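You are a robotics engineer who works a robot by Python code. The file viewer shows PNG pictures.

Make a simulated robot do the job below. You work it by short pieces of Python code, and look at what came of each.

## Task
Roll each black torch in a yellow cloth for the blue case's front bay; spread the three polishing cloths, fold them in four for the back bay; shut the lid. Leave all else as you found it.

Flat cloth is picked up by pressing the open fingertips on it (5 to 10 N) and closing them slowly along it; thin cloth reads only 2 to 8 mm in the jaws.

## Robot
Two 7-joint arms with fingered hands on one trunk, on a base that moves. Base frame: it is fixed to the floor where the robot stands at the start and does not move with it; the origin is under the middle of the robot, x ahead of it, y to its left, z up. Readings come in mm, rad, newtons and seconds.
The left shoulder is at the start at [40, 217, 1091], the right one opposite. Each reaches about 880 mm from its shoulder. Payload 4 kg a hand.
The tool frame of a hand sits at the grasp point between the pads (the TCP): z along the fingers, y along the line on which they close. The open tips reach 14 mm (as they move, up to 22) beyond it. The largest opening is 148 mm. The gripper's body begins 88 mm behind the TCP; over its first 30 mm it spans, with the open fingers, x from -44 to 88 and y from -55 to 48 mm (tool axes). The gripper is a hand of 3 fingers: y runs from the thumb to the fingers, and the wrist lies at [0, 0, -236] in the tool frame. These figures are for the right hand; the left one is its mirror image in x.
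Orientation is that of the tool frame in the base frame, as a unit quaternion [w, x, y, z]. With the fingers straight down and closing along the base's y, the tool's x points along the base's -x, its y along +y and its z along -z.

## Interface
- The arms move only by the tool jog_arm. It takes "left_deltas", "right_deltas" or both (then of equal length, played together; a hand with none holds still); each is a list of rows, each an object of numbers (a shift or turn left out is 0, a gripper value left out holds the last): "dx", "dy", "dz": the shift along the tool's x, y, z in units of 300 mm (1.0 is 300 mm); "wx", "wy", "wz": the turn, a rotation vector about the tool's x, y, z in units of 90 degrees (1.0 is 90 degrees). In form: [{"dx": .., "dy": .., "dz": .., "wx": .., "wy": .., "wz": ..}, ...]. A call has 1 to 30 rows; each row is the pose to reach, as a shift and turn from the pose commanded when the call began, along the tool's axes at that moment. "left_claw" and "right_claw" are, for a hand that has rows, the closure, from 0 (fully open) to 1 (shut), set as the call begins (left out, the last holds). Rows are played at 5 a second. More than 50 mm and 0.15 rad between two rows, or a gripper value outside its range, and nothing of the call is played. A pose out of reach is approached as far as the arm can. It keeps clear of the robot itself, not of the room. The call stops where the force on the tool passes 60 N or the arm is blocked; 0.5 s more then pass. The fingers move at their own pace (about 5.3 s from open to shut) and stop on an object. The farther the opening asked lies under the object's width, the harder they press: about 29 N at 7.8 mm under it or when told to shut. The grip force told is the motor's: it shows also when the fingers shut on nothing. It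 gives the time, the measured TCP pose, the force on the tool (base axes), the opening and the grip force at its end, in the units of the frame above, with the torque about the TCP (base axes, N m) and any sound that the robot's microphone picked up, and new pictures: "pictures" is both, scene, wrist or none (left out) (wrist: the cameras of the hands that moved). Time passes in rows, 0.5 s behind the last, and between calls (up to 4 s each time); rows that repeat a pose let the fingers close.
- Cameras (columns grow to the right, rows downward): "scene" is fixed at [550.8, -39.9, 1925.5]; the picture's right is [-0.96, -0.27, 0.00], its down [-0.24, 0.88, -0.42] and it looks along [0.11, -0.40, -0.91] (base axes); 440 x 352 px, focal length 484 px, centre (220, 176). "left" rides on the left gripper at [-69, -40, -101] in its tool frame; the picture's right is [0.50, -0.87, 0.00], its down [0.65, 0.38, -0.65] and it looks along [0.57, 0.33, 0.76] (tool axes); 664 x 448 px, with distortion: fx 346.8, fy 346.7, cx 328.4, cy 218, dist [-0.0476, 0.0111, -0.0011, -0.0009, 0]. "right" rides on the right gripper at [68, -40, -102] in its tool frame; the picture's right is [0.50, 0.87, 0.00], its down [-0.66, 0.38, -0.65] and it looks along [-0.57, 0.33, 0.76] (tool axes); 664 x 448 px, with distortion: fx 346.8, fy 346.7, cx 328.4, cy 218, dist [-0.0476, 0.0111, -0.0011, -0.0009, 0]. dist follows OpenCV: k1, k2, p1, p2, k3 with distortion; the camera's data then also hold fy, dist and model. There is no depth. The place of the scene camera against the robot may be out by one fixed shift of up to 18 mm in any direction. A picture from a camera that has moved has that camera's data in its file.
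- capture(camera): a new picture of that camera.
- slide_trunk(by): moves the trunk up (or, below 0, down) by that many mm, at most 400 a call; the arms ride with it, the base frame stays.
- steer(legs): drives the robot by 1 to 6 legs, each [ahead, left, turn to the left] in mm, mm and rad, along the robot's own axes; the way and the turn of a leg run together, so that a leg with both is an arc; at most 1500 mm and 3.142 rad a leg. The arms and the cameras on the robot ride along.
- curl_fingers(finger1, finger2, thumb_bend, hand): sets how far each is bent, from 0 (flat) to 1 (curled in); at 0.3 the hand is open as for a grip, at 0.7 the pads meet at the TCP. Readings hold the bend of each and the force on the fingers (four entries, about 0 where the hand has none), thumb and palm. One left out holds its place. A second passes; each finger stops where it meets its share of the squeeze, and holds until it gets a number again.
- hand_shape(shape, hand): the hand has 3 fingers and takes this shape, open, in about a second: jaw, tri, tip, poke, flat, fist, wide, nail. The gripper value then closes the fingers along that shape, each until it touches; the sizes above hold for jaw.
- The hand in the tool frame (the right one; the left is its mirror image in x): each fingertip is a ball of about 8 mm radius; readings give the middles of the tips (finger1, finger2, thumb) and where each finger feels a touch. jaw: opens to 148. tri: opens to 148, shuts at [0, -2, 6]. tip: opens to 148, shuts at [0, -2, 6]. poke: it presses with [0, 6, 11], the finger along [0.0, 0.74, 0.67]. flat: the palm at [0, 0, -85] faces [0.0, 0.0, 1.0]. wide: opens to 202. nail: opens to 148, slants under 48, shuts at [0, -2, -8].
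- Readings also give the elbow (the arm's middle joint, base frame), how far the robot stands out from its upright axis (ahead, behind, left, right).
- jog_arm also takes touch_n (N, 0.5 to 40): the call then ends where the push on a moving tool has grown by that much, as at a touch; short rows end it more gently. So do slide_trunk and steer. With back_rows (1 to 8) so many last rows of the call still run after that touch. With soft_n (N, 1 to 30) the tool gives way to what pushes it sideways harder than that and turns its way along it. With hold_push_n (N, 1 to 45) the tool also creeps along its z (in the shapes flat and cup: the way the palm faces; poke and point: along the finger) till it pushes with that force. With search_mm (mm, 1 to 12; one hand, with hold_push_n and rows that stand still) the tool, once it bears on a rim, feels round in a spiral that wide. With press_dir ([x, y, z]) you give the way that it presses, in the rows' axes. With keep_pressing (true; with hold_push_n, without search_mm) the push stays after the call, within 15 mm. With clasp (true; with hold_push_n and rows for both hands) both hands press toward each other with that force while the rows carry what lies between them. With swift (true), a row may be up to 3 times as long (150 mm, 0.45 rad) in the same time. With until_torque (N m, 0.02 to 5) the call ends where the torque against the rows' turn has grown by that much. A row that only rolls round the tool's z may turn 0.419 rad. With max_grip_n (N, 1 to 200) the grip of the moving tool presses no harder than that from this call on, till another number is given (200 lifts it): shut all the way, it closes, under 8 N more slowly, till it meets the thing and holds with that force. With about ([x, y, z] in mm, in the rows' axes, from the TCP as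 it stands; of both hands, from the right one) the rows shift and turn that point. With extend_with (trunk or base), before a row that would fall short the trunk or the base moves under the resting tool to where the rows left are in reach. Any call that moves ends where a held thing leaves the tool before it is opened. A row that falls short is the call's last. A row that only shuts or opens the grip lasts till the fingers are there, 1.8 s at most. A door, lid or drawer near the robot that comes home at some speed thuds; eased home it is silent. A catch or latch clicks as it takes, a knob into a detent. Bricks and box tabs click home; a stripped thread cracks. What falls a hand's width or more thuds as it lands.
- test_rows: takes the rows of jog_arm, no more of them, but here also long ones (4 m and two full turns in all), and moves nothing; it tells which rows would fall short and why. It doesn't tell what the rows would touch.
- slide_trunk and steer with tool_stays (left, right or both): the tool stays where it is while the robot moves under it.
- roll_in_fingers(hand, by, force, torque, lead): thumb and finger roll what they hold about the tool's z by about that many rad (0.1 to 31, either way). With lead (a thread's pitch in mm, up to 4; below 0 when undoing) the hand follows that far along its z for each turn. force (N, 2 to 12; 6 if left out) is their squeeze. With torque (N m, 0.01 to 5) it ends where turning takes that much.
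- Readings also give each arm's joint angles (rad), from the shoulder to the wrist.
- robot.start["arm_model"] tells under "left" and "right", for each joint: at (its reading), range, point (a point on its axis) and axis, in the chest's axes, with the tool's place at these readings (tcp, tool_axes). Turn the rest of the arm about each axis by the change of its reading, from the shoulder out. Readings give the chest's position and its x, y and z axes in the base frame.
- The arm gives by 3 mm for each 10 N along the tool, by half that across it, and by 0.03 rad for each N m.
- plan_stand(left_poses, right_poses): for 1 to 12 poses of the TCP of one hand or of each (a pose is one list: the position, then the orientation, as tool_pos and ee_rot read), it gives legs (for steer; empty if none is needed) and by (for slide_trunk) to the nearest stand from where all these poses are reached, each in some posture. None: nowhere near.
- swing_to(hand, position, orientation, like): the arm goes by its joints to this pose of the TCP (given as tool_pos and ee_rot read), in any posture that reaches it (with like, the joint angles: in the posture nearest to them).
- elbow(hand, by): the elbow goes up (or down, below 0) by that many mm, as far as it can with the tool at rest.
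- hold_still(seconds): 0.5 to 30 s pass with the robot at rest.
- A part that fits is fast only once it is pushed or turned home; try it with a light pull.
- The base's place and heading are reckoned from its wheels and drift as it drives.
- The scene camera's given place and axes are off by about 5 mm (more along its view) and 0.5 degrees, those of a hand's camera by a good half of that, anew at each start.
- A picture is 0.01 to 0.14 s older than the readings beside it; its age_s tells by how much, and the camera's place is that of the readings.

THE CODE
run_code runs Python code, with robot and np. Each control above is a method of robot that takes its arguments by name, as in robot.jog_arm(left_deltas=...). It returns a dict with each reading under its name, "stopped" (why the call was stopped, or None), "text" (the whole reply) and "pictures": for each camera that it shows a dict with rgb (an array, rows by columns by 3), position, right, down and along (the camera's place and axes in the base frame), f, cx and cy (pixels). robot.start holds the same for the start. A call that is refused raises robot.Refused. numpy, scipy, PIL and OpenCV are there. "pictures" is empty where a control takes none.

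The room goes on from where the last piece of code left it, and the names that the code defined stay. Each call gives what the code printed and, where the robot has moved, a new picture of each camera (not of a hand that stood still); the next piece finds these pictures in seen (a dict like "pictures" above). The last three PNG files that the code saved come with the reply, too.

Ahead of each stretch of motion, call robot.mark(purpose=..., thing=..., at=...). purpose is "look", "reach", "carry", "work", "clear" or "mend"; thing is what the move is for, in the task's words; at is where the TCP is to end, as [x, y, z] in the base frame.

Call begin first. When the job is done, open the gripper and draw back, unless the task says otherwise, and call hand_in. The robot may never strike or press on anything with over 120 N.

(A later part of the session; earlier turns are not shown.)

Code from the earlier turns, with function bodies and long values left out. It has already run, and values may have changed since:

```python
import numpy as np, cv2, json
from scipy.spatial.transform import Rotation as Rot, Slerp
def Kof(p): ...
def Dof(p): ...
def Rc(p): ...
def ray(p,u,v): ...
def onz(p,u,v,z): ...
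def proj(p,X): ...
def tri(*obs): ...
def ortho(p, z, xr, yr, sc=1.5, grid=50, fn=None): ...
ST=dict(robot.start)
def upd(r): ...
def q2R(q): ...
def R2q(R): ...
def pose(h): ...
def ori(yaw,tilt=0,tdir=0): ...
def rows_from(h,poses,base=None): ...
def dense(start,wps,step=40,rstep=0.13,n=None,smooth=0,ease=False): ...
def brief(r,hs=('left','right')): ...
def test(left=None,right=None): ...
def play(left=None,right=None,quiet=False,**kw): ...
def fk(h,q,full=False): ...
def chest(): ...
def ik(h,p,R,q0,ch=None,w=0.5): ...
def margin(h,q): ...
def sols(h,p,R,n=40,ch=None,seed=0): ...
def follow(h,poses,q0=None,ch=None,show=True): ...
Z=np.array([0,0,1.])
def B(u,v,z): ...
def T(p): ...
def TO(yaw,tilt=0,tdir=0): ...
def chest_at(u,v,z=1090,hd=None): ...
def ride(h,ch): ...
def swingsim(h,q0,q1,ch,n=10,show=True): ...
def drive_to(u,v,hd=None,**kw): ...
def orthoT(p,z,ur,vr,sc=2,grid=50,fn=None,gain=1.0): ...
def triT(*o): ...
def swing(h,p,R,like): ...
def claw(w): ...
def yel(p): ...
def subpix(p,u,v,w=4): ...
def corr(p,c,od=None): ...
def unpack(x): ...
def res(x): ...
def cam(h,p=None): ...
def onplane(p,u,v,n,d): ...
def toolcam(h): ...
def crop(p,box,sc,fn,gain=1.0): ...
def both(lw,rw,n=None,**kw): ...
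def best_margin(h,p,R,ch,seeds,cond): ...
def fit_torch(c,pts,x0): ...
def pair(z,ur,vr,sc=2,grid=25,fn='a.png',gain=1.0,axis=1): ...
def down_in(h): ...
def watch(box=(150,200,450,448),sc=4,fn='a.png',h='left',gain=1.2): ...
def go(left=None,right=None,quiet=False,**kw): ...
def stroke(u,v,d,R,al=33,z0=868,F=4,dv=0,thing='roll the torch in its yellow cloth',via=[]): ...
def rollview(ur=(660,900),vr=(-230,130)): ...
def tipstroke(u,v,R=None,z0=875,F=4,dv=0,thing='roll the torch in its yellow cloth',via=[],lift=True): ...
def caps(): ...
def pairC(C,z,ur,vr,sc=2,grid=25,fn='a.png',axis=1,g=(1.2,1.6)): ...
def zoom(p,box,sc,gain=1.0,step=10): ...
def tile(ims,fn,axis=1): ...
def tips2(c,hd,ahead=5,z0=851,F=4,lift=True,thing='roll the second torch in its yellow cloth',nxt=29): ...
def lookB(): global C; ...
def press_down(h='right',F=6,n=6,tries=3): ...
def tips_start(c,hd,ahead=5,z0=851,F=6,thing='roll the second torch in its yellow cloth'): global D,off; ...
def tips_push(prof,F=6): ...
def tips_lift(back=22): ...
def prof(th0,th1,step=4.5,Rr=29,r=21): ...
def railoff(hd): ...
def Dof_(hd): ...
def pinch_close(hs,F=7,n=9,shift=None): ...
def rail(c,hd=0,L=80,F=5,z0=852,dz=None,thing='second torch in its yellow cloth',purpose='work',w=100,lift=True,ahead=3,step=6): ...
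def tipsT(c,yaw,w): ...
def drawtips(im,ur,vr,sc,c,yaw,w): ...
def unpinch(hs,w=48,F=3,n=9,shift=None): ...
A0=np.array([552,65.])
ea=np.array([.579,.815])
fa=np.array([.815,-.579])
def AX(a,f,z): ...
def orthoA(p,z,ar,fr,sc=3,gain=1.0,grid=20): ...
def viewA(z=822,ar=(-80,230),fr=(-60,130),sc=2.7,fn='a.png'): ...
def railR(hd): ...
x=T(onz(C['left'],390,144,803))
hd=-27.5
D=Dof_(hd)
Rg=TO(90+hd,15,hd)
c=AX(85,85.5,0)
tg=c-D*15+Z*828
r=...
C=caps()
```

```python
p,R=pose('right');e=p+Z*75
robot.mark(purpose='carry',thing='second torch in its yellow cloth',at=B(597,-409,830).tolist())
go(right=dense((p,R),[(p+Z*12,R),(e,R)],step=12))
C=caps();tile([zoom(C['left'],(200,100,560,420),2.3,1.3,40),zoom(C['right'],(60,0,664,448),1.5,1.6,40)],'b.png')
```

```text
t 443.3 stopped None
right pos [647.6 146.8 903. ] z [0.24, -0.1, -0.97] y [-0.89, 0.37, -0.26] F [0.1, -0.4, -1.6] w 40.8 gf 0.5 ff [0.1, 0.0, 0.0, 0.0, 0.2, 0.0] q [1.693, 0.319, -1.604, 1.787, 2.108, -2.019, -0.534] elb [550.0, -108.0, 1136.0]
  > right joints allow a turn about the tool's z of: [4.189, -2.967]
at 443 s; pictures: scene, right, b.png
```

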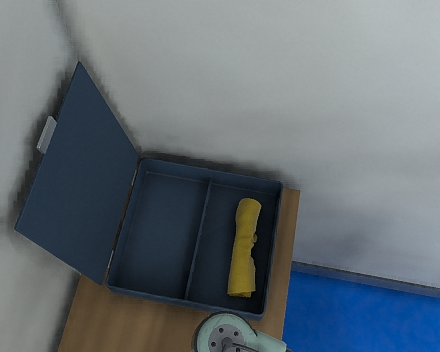

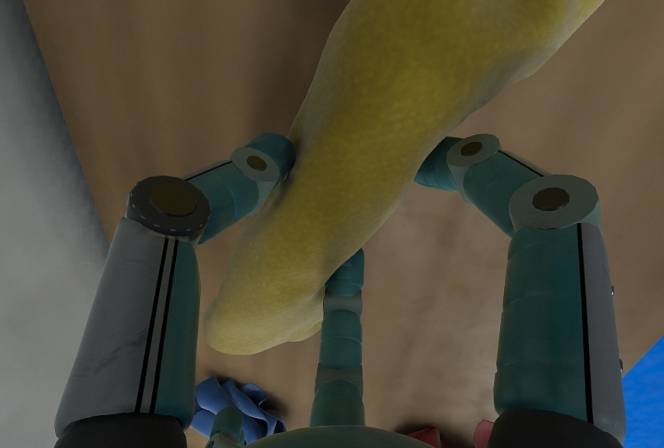

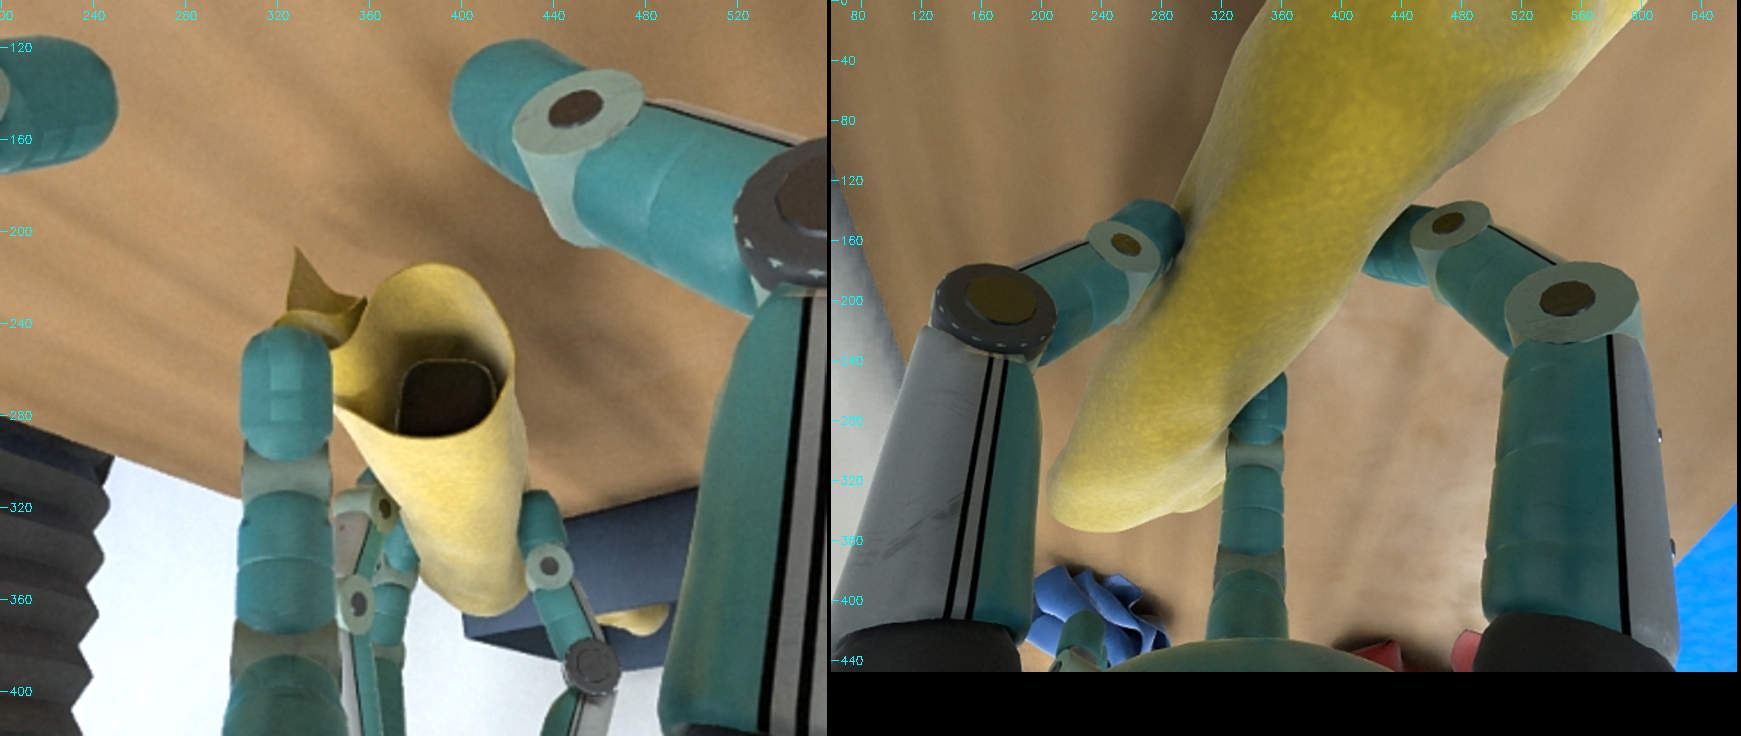

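```python
p,R=pose('right');Re=TO(-90,4,180)
wp=[(B(535,110,890),Re),(B(540,110,858),Re),(B(566,110,829),Re)]
r_=dense((p,R),[(B(590,100,905),TO(-14,8,-100))]+wp,step=16,rstep=.135,smooth=1)
print(len(r_));test(right=r_);follow('right',r_[::5]+[r_[-1]])
```

```text
25
every row is in reach
right fingertips at the last pose, as now bent (base frame): [[574.0, 189.0, 820.0], [580.0, 132.0, 820.0], [530.0, 156.0, 820.0]]
[641.0, 147.0, 903.0] [1.71, 0.31, -1.64, 1.77, 2.13, -2.0, -0.42] 0.0 0.0 [551.0, -102.0, 1142.0]
[608.0, 149.0, 904.0] [1.83, 0.26, -1.79, 1.76, 2.29, -1.88, 0.18] 0.0 0.0 [546.0, -85.0, 1181.0]
[575.0, 150.0, 904.0] [1.93, 0.26, -1.9, 1.79, 2.4, -1.69, 0.71] 0.0 0.0 [537.0, -85.0, 1209.0]
[548.0, 153.0, 897.0] [2.01, 0.26, -2.02, 1.88, 2.4, -1.45, 1.27] 0.0 0.0 [528.0, -87.0, 1235.0]
[526.0, 155.0, 879.0] [2.08, 0.24, -2.14, 1.99, 2.31, -1.19, 1.79] 0.0 0.0 [519.0, -85.0, 1254.0]
[555.0, 158.0, 829.0] [1.95, 0.22, -2.18, 1.88, 2.22, -1.17, 1.74] 0.0 0.0 [538.0, -76.0, 1211.0]
at 443 s; pictures: scene
```

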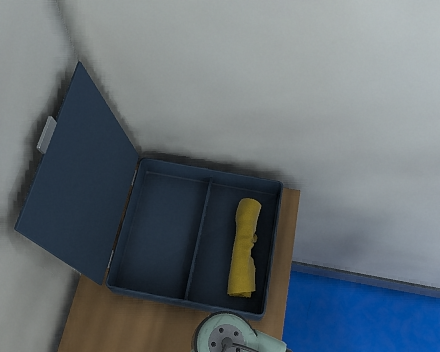

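```python
r_[-1]=(r_[-1][0]+Z*1.5,r_[-1][1])
robot.mark(purpose='mend',thing='second torch in its yellow cloth',at=r_[-1][0].tolist())
l=dense(pose('left'),[(B(650,345,915),TO(105,14,-90))],n=12)
go(l,r_,left_claw=claw(48))
C=caps();tile([zoom(C['left'],(160,80,520,380),2.3,1.3,40),zoom(C['right'],(60,0,664,448),1.5,1.6,40)],'b.png')
```

```text
t 448.8 stopped None
left pos [618.1 399.5 914.6] z [0.02, -0.24, -0.97] y [-0.94, -0.33, 0.06] F [-0.7, -0.3, -0.3] w 48.9 gf 0.1 ff [0.0, 0.0, 0.1, 0.1, 0.0, 0.0] q [1.73, 0.806, -1.627, 1.747, -1.827, 1.693, 0.682] elb [403.0, 644.0, 1132.0]
right pos [554.  158.5 830.5] z [-0.07, -0.01, -1.0] y [0.99, 0.08, -0.08] F [-0.4, 0.4, -0.1] w 40.6 gf 0.5 ff [0.1, 0.0, 0.0, 0.0, 0.6, 0.1] q [1.979, 0.208, -2.192, 1.888, 2.243, -1.148, 1.737] elb [533.0, -75.0, 1219.0]
  > left joints allow a turn about the tool's z of: [3.665, -2.793]
  > right joints allow a turn about the tool's z of: [1.745, -5.76]
at 449 s; pictures: scene, right, left, b.png
```

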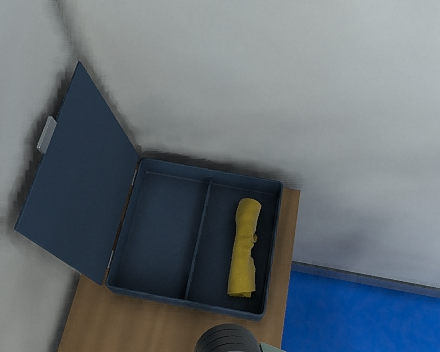

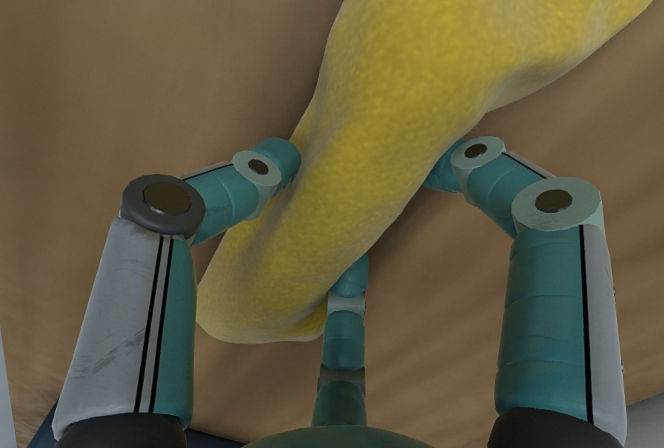

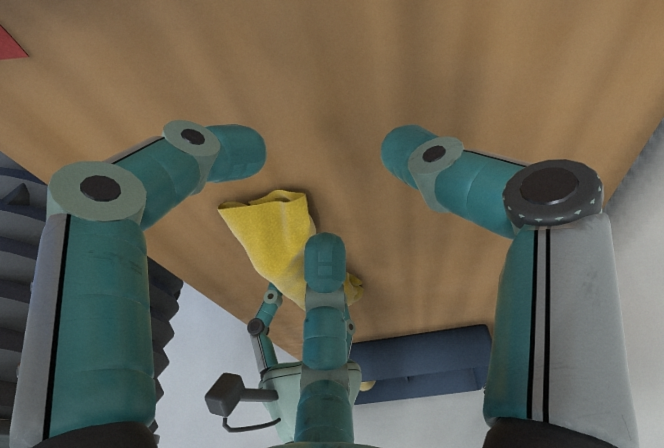

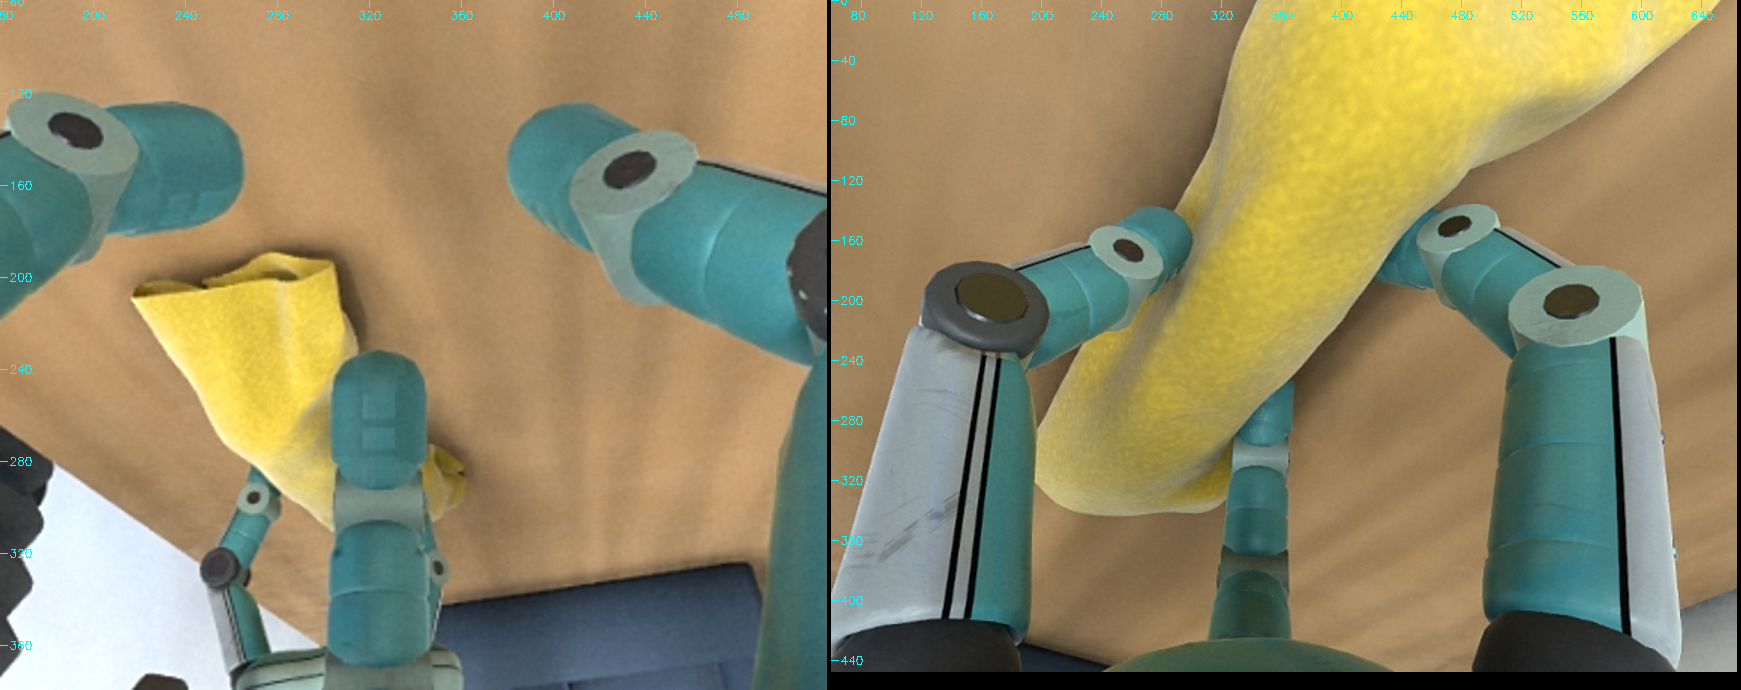

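```python
robot.mark(purpose='mend',thing='second torch in its yellow cloth',at=(B(560,112,885)+railoff(0)).tolist())
r=upd(robot.curl_fingers(hand='right',finger1=.46,finger2=.46,thumb_bend=.5))
RL=3.0
p,R=pose('right')
r_=dense((p,R),[(p+Z*55,R),(B(560,105,915),TO(0,20,0)),(B(560,112,895)+railoff(0),railR(0))],step=30,rstep=.14,smooth=1)
print(len(r_))
go(right=r_[:15],right_claw=claw(100),quiet=True)
C=caps();pairC(C,822,(480,680),(-50,270),2.5,25,'a.png')
go(right=r_[15:])
```

```text
26
t 455.9 stopped None
right pos [555.1 159.3 922. ] z [0.85, -0.0, -0.52] y [-0.5, 0.26, -0.83] F [-0.1, -0.5, -0.7] w 97.2 gf 0.1 ff [0.0, 0.0, 0.0, 0.0, 0.0, 0.1] q [2.154, -0.19, -2.248, 2.52, 1.597, -2.018, 0.688] elb [487.0, 66.0, 1271.0]
  > right hand out of reach, approached as far as the arm can: row 10 (row 10: joint 4 at its end (1 is at the shoulder); short by 2.0 mm and 0.157 rad)
  > right joints allow a turn about the tool's z of: [2.269, -3.665]
at 456 s; pictures: scene, right, a.png
```

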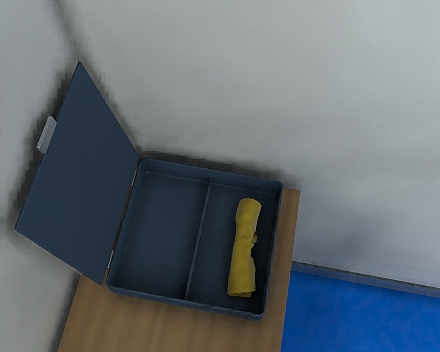

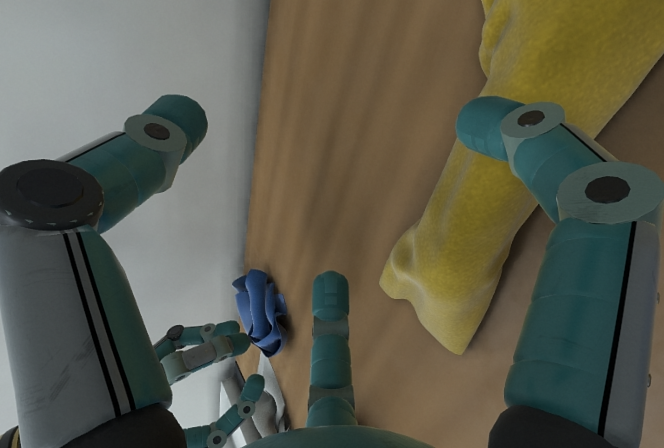

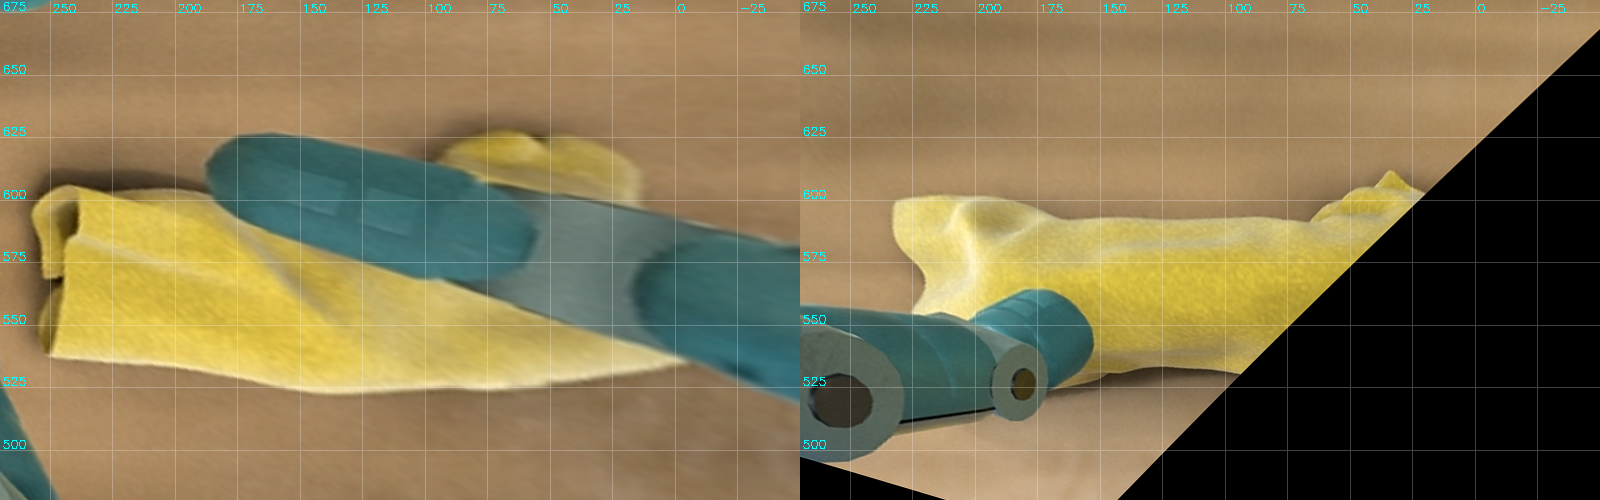

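```python
RT=52
def railR(hd): return Rot.from_rotvec(Dof_(hd)*np.radians(RL))*TO(90+hd,RT,hd)
o=railoff(0);R=railR(0)
rows=dense(pose('right'),[(B(562,112,870)+o,R),(B(562,112,850)+o,R),(B(640,112,830)+o,R)],step=22)
test(right=rows);follow('right',rows[::3])
```

```text
every row is in reach
right fingertips at the last pose, as now bent (base frame): [[633.0, 116.0, 828.0], [625.0, 215.0, 833.0], [682.0, 167.0, 899.0]]
[559.0, 159.0, 911.0] [2.08, -0.09, -2.24, 2.51, 1.5, -2.01, 0.47] 1.8 0.004 [509.0, 35.0, 1252.0]
[578.0, 160.0, 873.0] [1.94, 0.04, -2.27, 2.46, 1.29, -1.93, 0.13] 0.0 0.0 [536.0, -11.0, 1207.0]
[641.0, 166.0, 857.0] [1.86, 0.17, -2.25, 2.25, 1.13, -1.75, -0.19] 0.0 0.0 [546.0, -55.0, 1178.0]
at 456 s; pictures: scene
```

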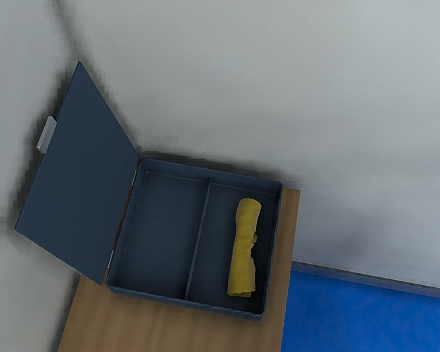

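```python
rail((561,112),0,L=80,F=5.5,dz=19,z0=856,ahead=0,purpose='mend')
C=caps();pairC(C,820,(480,720),(-50,270),2.5,25,'a.png');tile([zoom(C['left'],(160,100,520,360),2.3,1.3,40),zoom(C['right'],(130,0,664,448),1.5,1.6,40)],'b.png')
```

```text
touch tip [561.6 112.  848.7] [0.6, 0.5, 4.6] [2.3, 0.0, 0.1, 0.0, 0.0, 0.0] 98.0
end tip [641.2 111.7 825.1] [-0.5, -0.4, -1.3] None
at 464 s; pictures: scene, right, a.png, b.png
```

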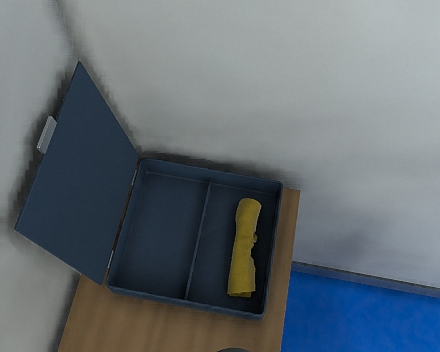

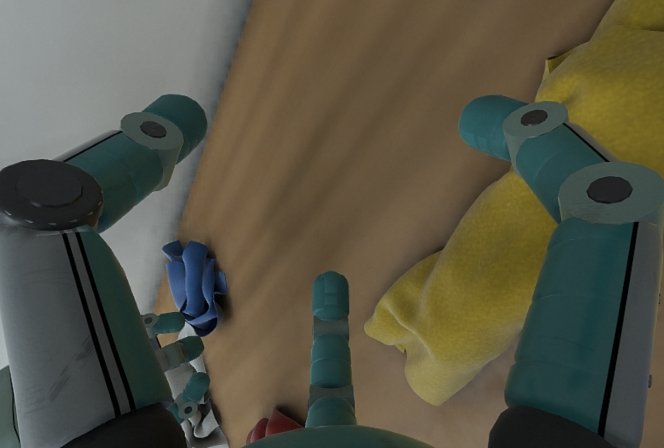

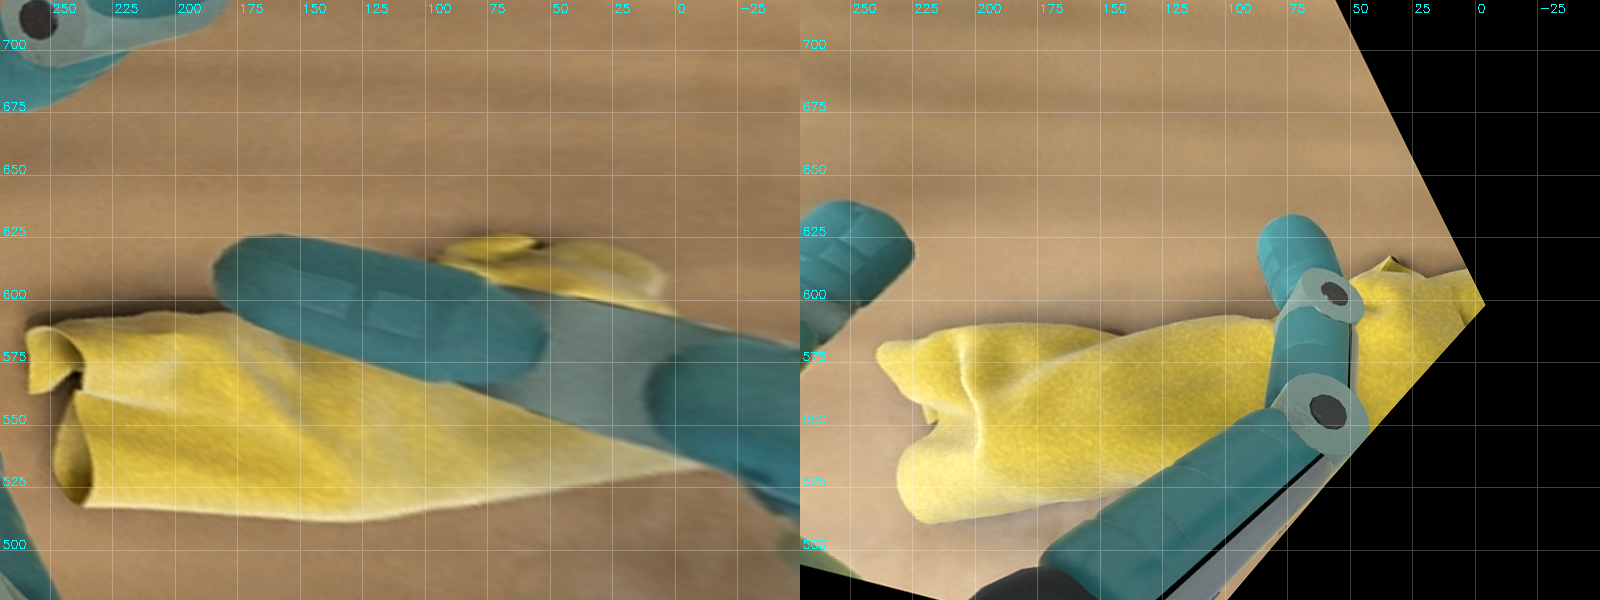

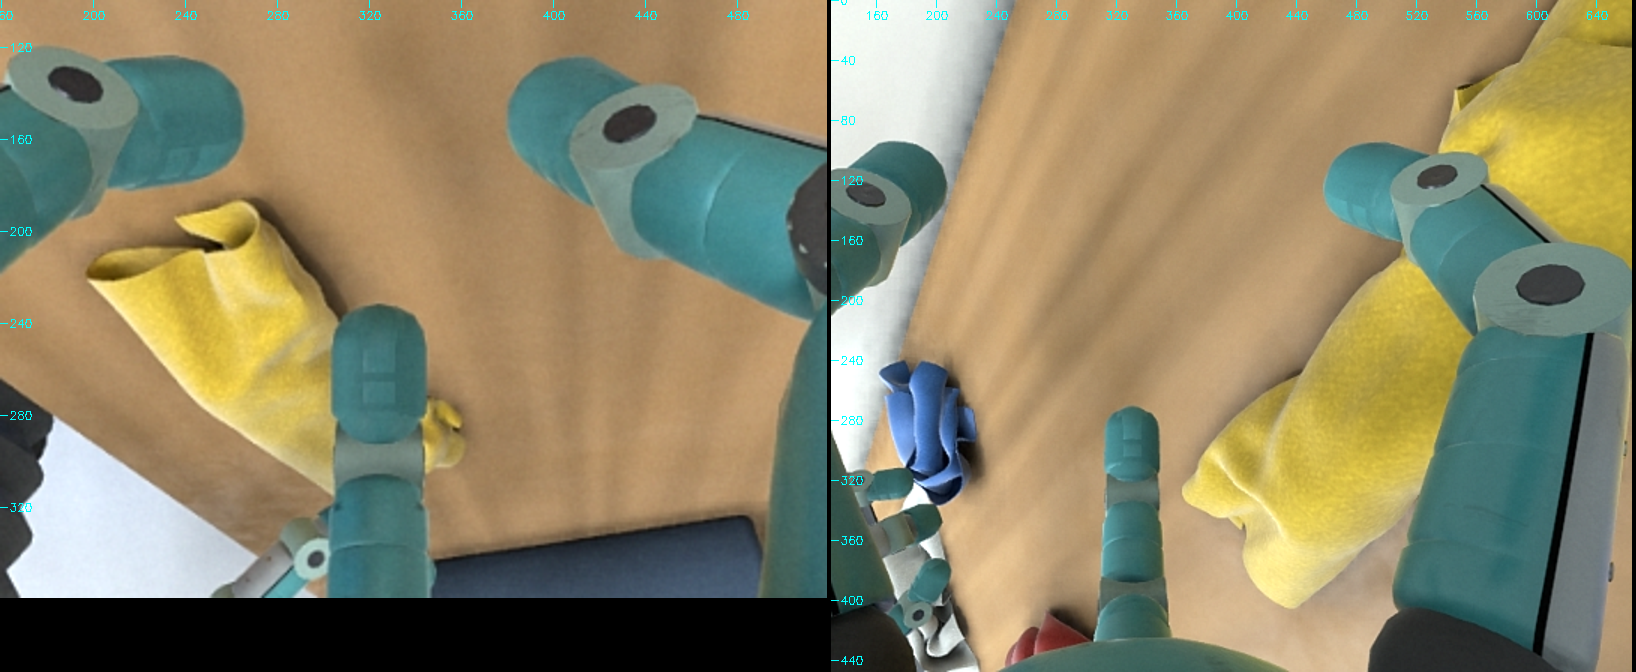

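```python
robot.mark(purpose='mend',thing='second torch in its yellow cloth',at=(B(550,105,890)).tolist())
drive_to(95,148)
RT=68;RL=3.5
hd=9;o=railoff(hd);R=railR(hd)
rows=dense(pose('right'),[(B(550,105,872)+o,R),(B(550,105,850)+o,R),(B(635,118,838)+o,R)],step=22)
test(right=rows)
C=caps();pairC(C,825,(480,680),(-50,270),2.5,25,'a.png')
```

```text
t 465.5 stopped None
left pos [574.9 395.9 913.8] z [0.02, -0.24, -0.97] y [-0.94, -0.33, 0.06] F [-0.3, -0.3, -0.4] w 48.9 gf 0.0 ff [0.1, 0.1, 0.0, 0.0, 0.1, 0.0] q [1.73, 0.803, -1.627, 1.742, -1.826, 1.693, 0.681] elb [359.0, 640.0, 1132.0]
right pos [555.  157.3 920.9] z [0.78, 0.09, -0.61] y [-0.62, -0.01, -0.79] F [-0.2, -0.5, -0.9] w 100.9 gf 0.1 ff [0.0, 0.0, 0.1, 0.0, 0.1, 0.1] q [2.073, 0.119, -2.175, 2.438, 1.358, -1.806, -0.059] elb [475.0, -46.0, 1251.0]
robot [83.5, 155.6, 0.087] [ 96.4 147.9   0. ] [93.2, 158.4, 1089.1]
right hand would fall short: row 2, 3 (row 2: joint 4 at its end (1 is at the shoulder); short by 6.0 mm and 0.07 rad; another posture of the arm reaches the last pose; with extend_with the robot looks for a place from which the rows are in reach)
right fingertips at the last pose, as now bent (base frame): [[634.0, 122.0, 836.0], [610.0, 220.0, 842.0], [654.0, 175.0, 919.0]]
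at 465 s; pictures: scene, right, left, a.png
```

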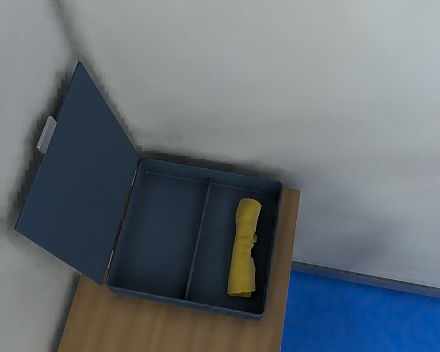

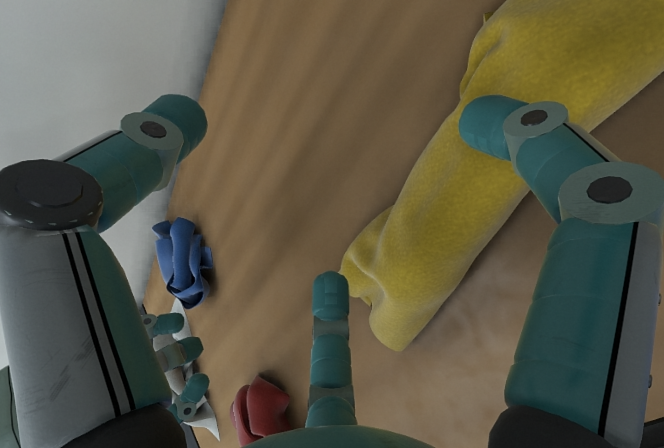

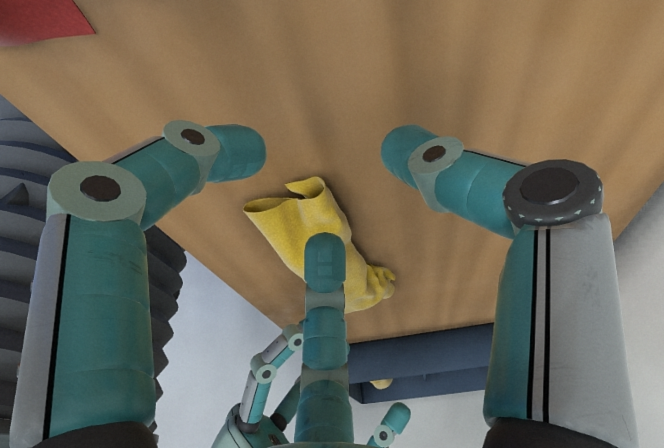

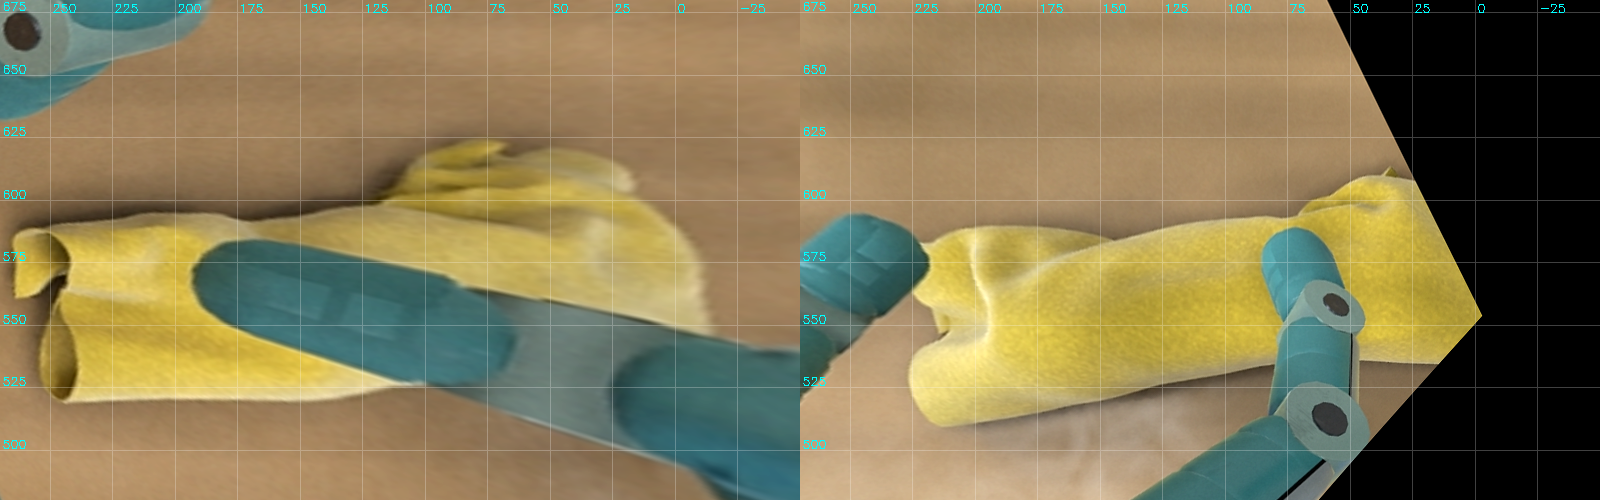

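```python
RT=63
rail((552,113),8,L=82,F=6,dz=12,z0=854,ahead=-3,purpose='mend')
C=caps();pairC(C,820,(480,720),(-50,270),2.5,25,'a.png');tile([zoom(C['left'],(160,100,520,360),2.3,1.3,40),zoom(C['right'],(130,0,664,448),1.5,1.6,40)],'b.png')
```

```text
touch tip [548.2 113.5 848.2] [-0.4, -0.6, 6.0] [2.0, 0.0, 0.1, 0.0, 0.1, 0.0] 97.8
end tip [629.7 124.1 838.3] [-0.2, 0.3, -1.1] None
at 473 s; pictures: scene, right, a.png, b.png
```

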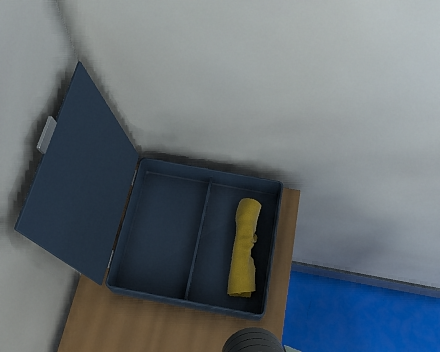

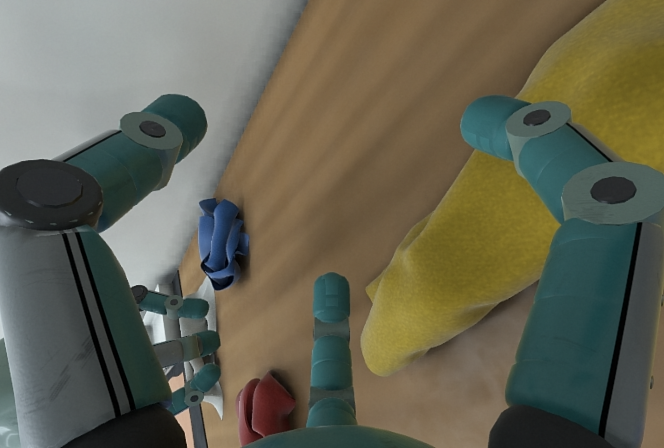

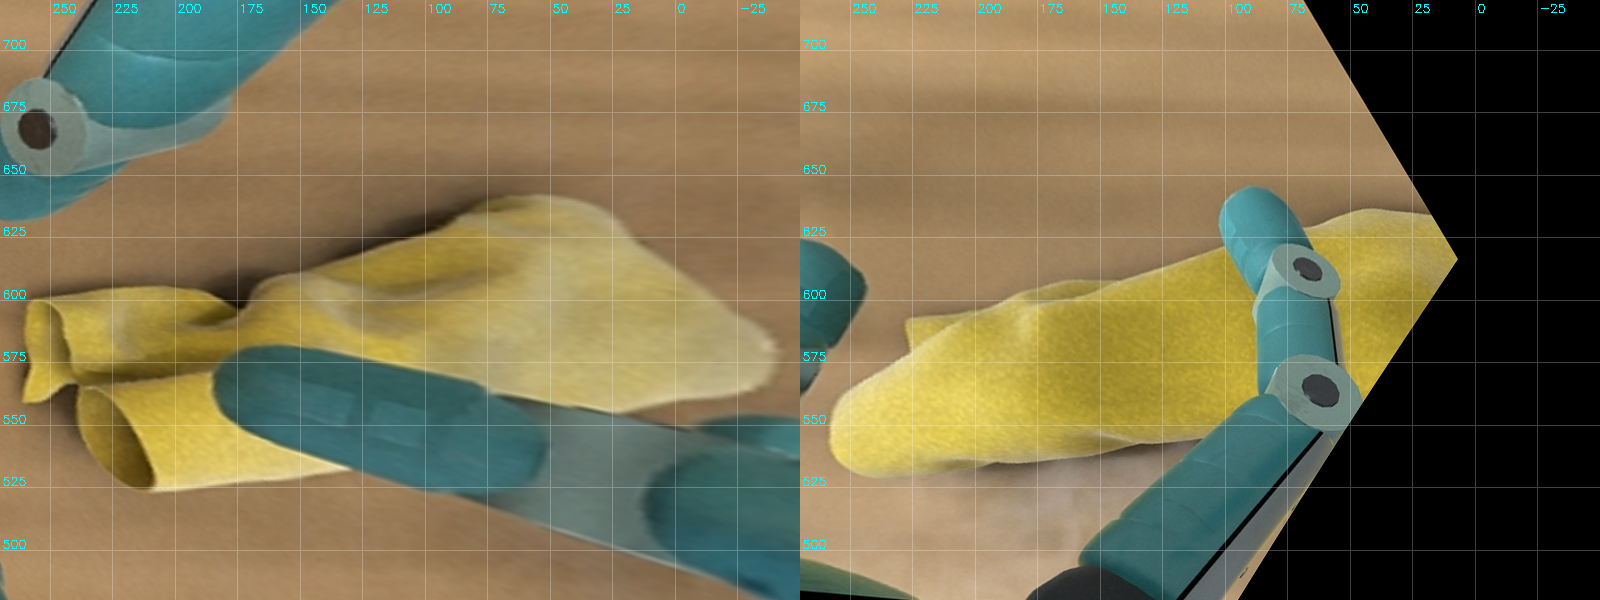

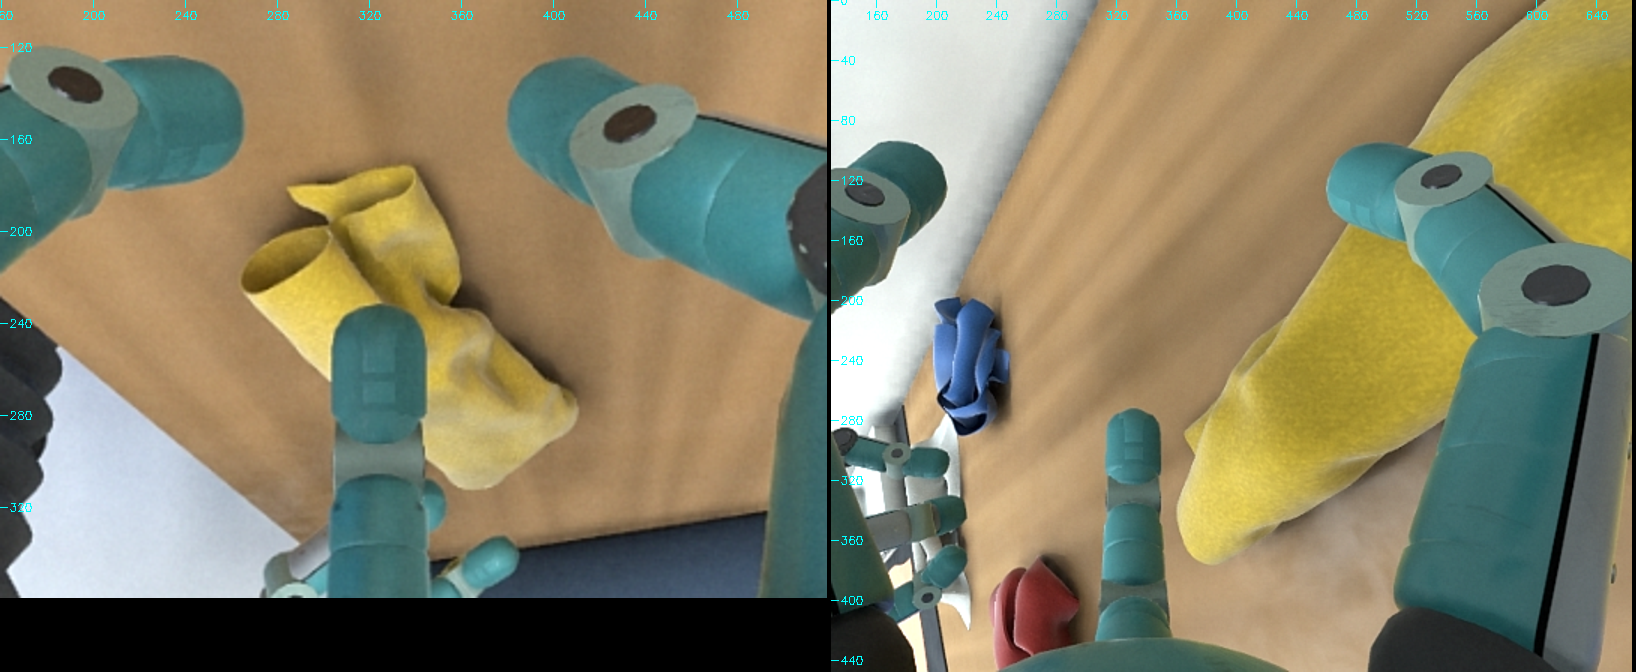

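```python
tile([zoom(C['left'],(255,160,370,260),8,1.3,10)],'a.png')
for z in (803,810,820): print(z,[np.round(T(onz(C['left'],*px,z))[:2]).tolist() for px in [(285,181),(338,172),(338,184),(303,196),(266,222),(358,228)]])
```

```text
803 [[553.0, 243.0], [597.0, 240.0], [593.0, 226.0], [561.0, 220.0], [517.0, 195.0], [598.0, 155.0]]
810 [[556.0, 251.0], [598.0, 247.0], [595.0, 234.0], [564.0, 228.0], [521.0, 204.0], [599.0, 165.0]]
820 [[560.0, 261.0], [599.0, 258.0], [596.0, 245.0], [567.0, 240.0], [526.0, 217.0], [600.0, 180.0]]
at 473 s; pictures: a.png
```

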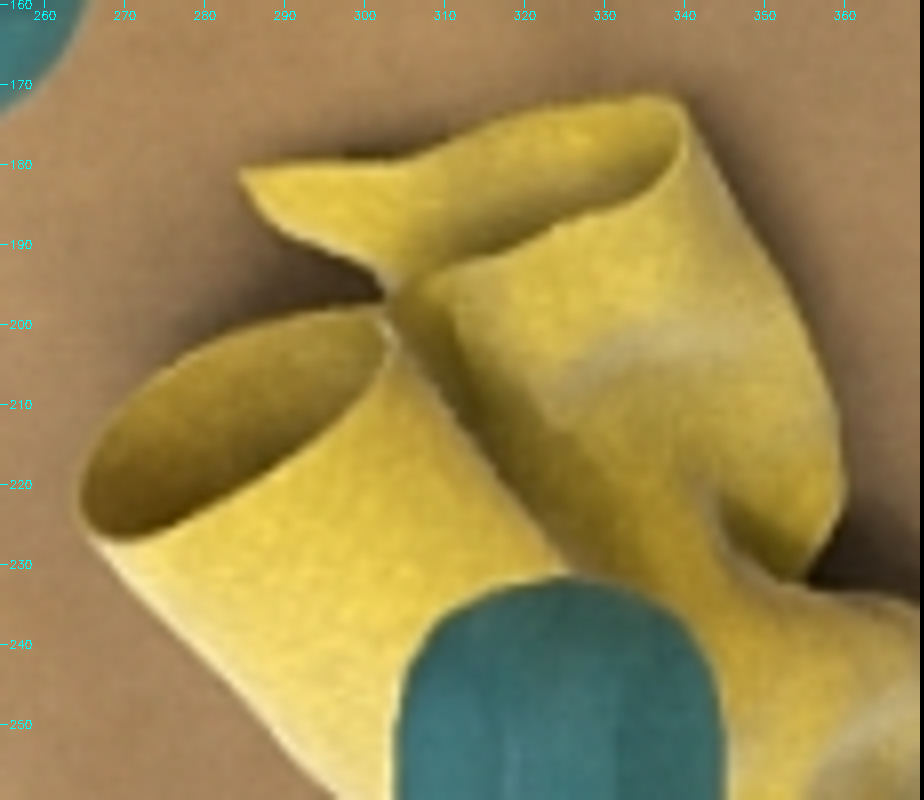

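```python
tg=B(583,245,817.5);Rl=TO(145)
robot.mark(purpose='mend',thing='corner of the second yellow cloth',at=tg.tolist())
l,r_=both([(B(586,260,870),TO(135,4,-90)),(B(583,245,845),Rl),(tg,Rl)],[(B(600,20,925),TO(90,35,0)),(B(620,-45,925),TO(75,8,0))],step=22,smooth=1)
go(l,r_,left_claw=claw(46),right_claw=claw(50),quiet=True)
C=caps();pairC(C,812,(480,720),(-50,290),2.4,25,'a.png');tile([zoom(C['left'],(130,40,560,360),2.0,1.3,40),zoom(C['right'],(100,40,520,400),2.0,1.6,40)],'b.png')
```

```text
at 476 s; pictures: scene, right, left, a.png, b.png
```

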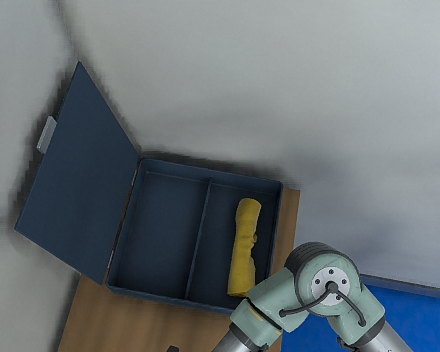

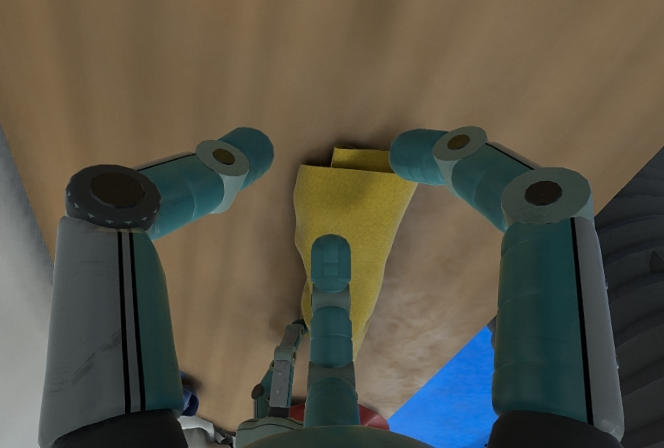

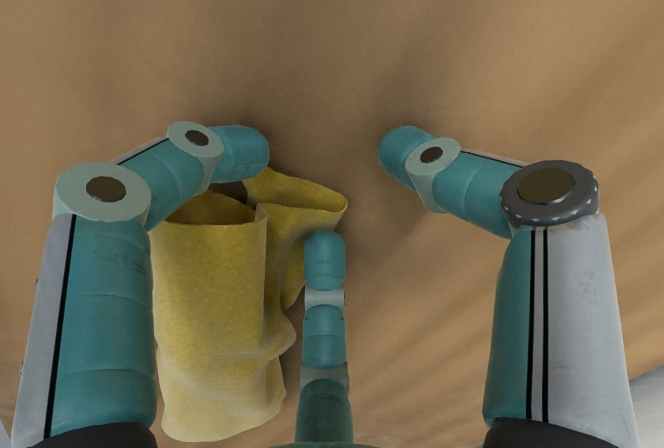

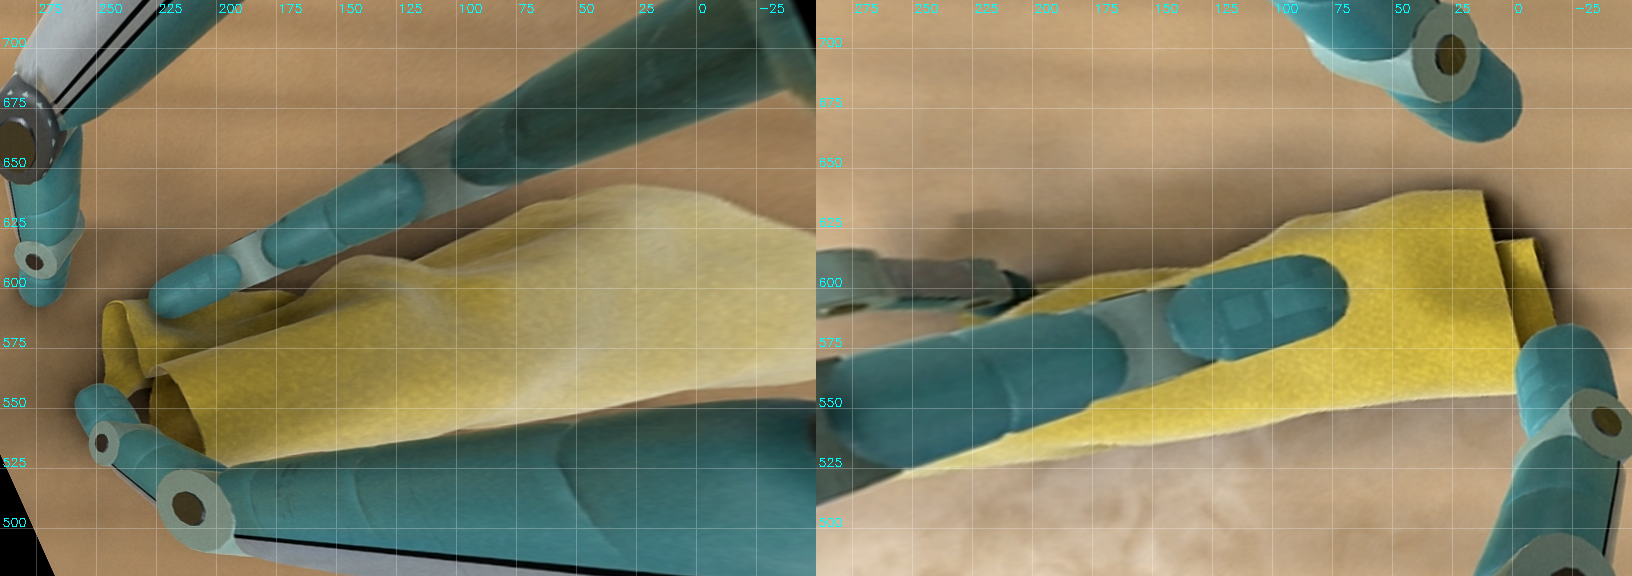

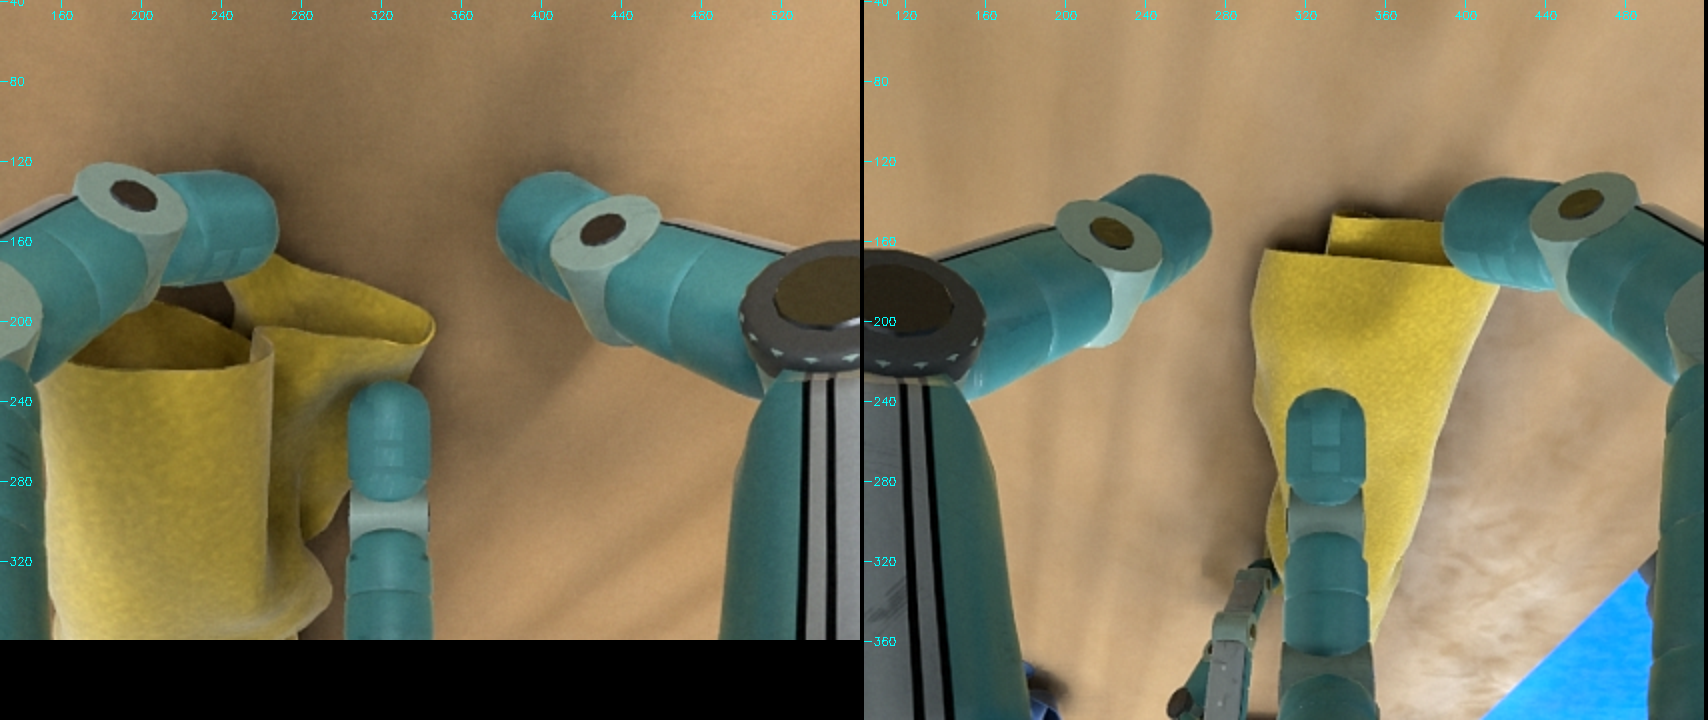

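```python
p,R=pose('left')
play(left=[(B(582,241,823),R),(B(582,236,823),R),(B(582,236,818),R)],quiet=True)
pinch_close(['left'],F=4.5,n=9)
p,R=pose('left')
go(left=dense((p,R),[(B(578,236,862),R)],step=12))
C=caps();tile([zoom(C['left'],(100,20,560,400),1.9,1.3,40),zoom(C['right'],(100,40,520,420),1.9,1.6,40)],'b.png')
```

```text
pressed [([582.4214542505225, 235.80648767306334, 815.4], [-0.6, -0.4, 5.7])]
shut [([582.446922818405, 236.10540463820587, 816.5], [-0.1, -0.2, 4.6], 0.0, 29.2)]
t 483.7 stopped None
left pos [555.4 284.  860.5] z [0.0, -0.0, -1.0] y [-0.5, -0.87, 0.0] F [0.0, 0.3, -0.5] w 0.0 gf 29.0 ff [0.0, 0.0, 0.1, 0.0, 0.0, 0.0] q [1.656, 0.457, -1.658, 1.805, -2.084, 1.819, 1.735] elb [436.0, 539.0, 1115.0]
  > left joints allow a turn about the tool's z of: [4.712, -1.745]
at 484 s; pictures: scene, left, b.png
```

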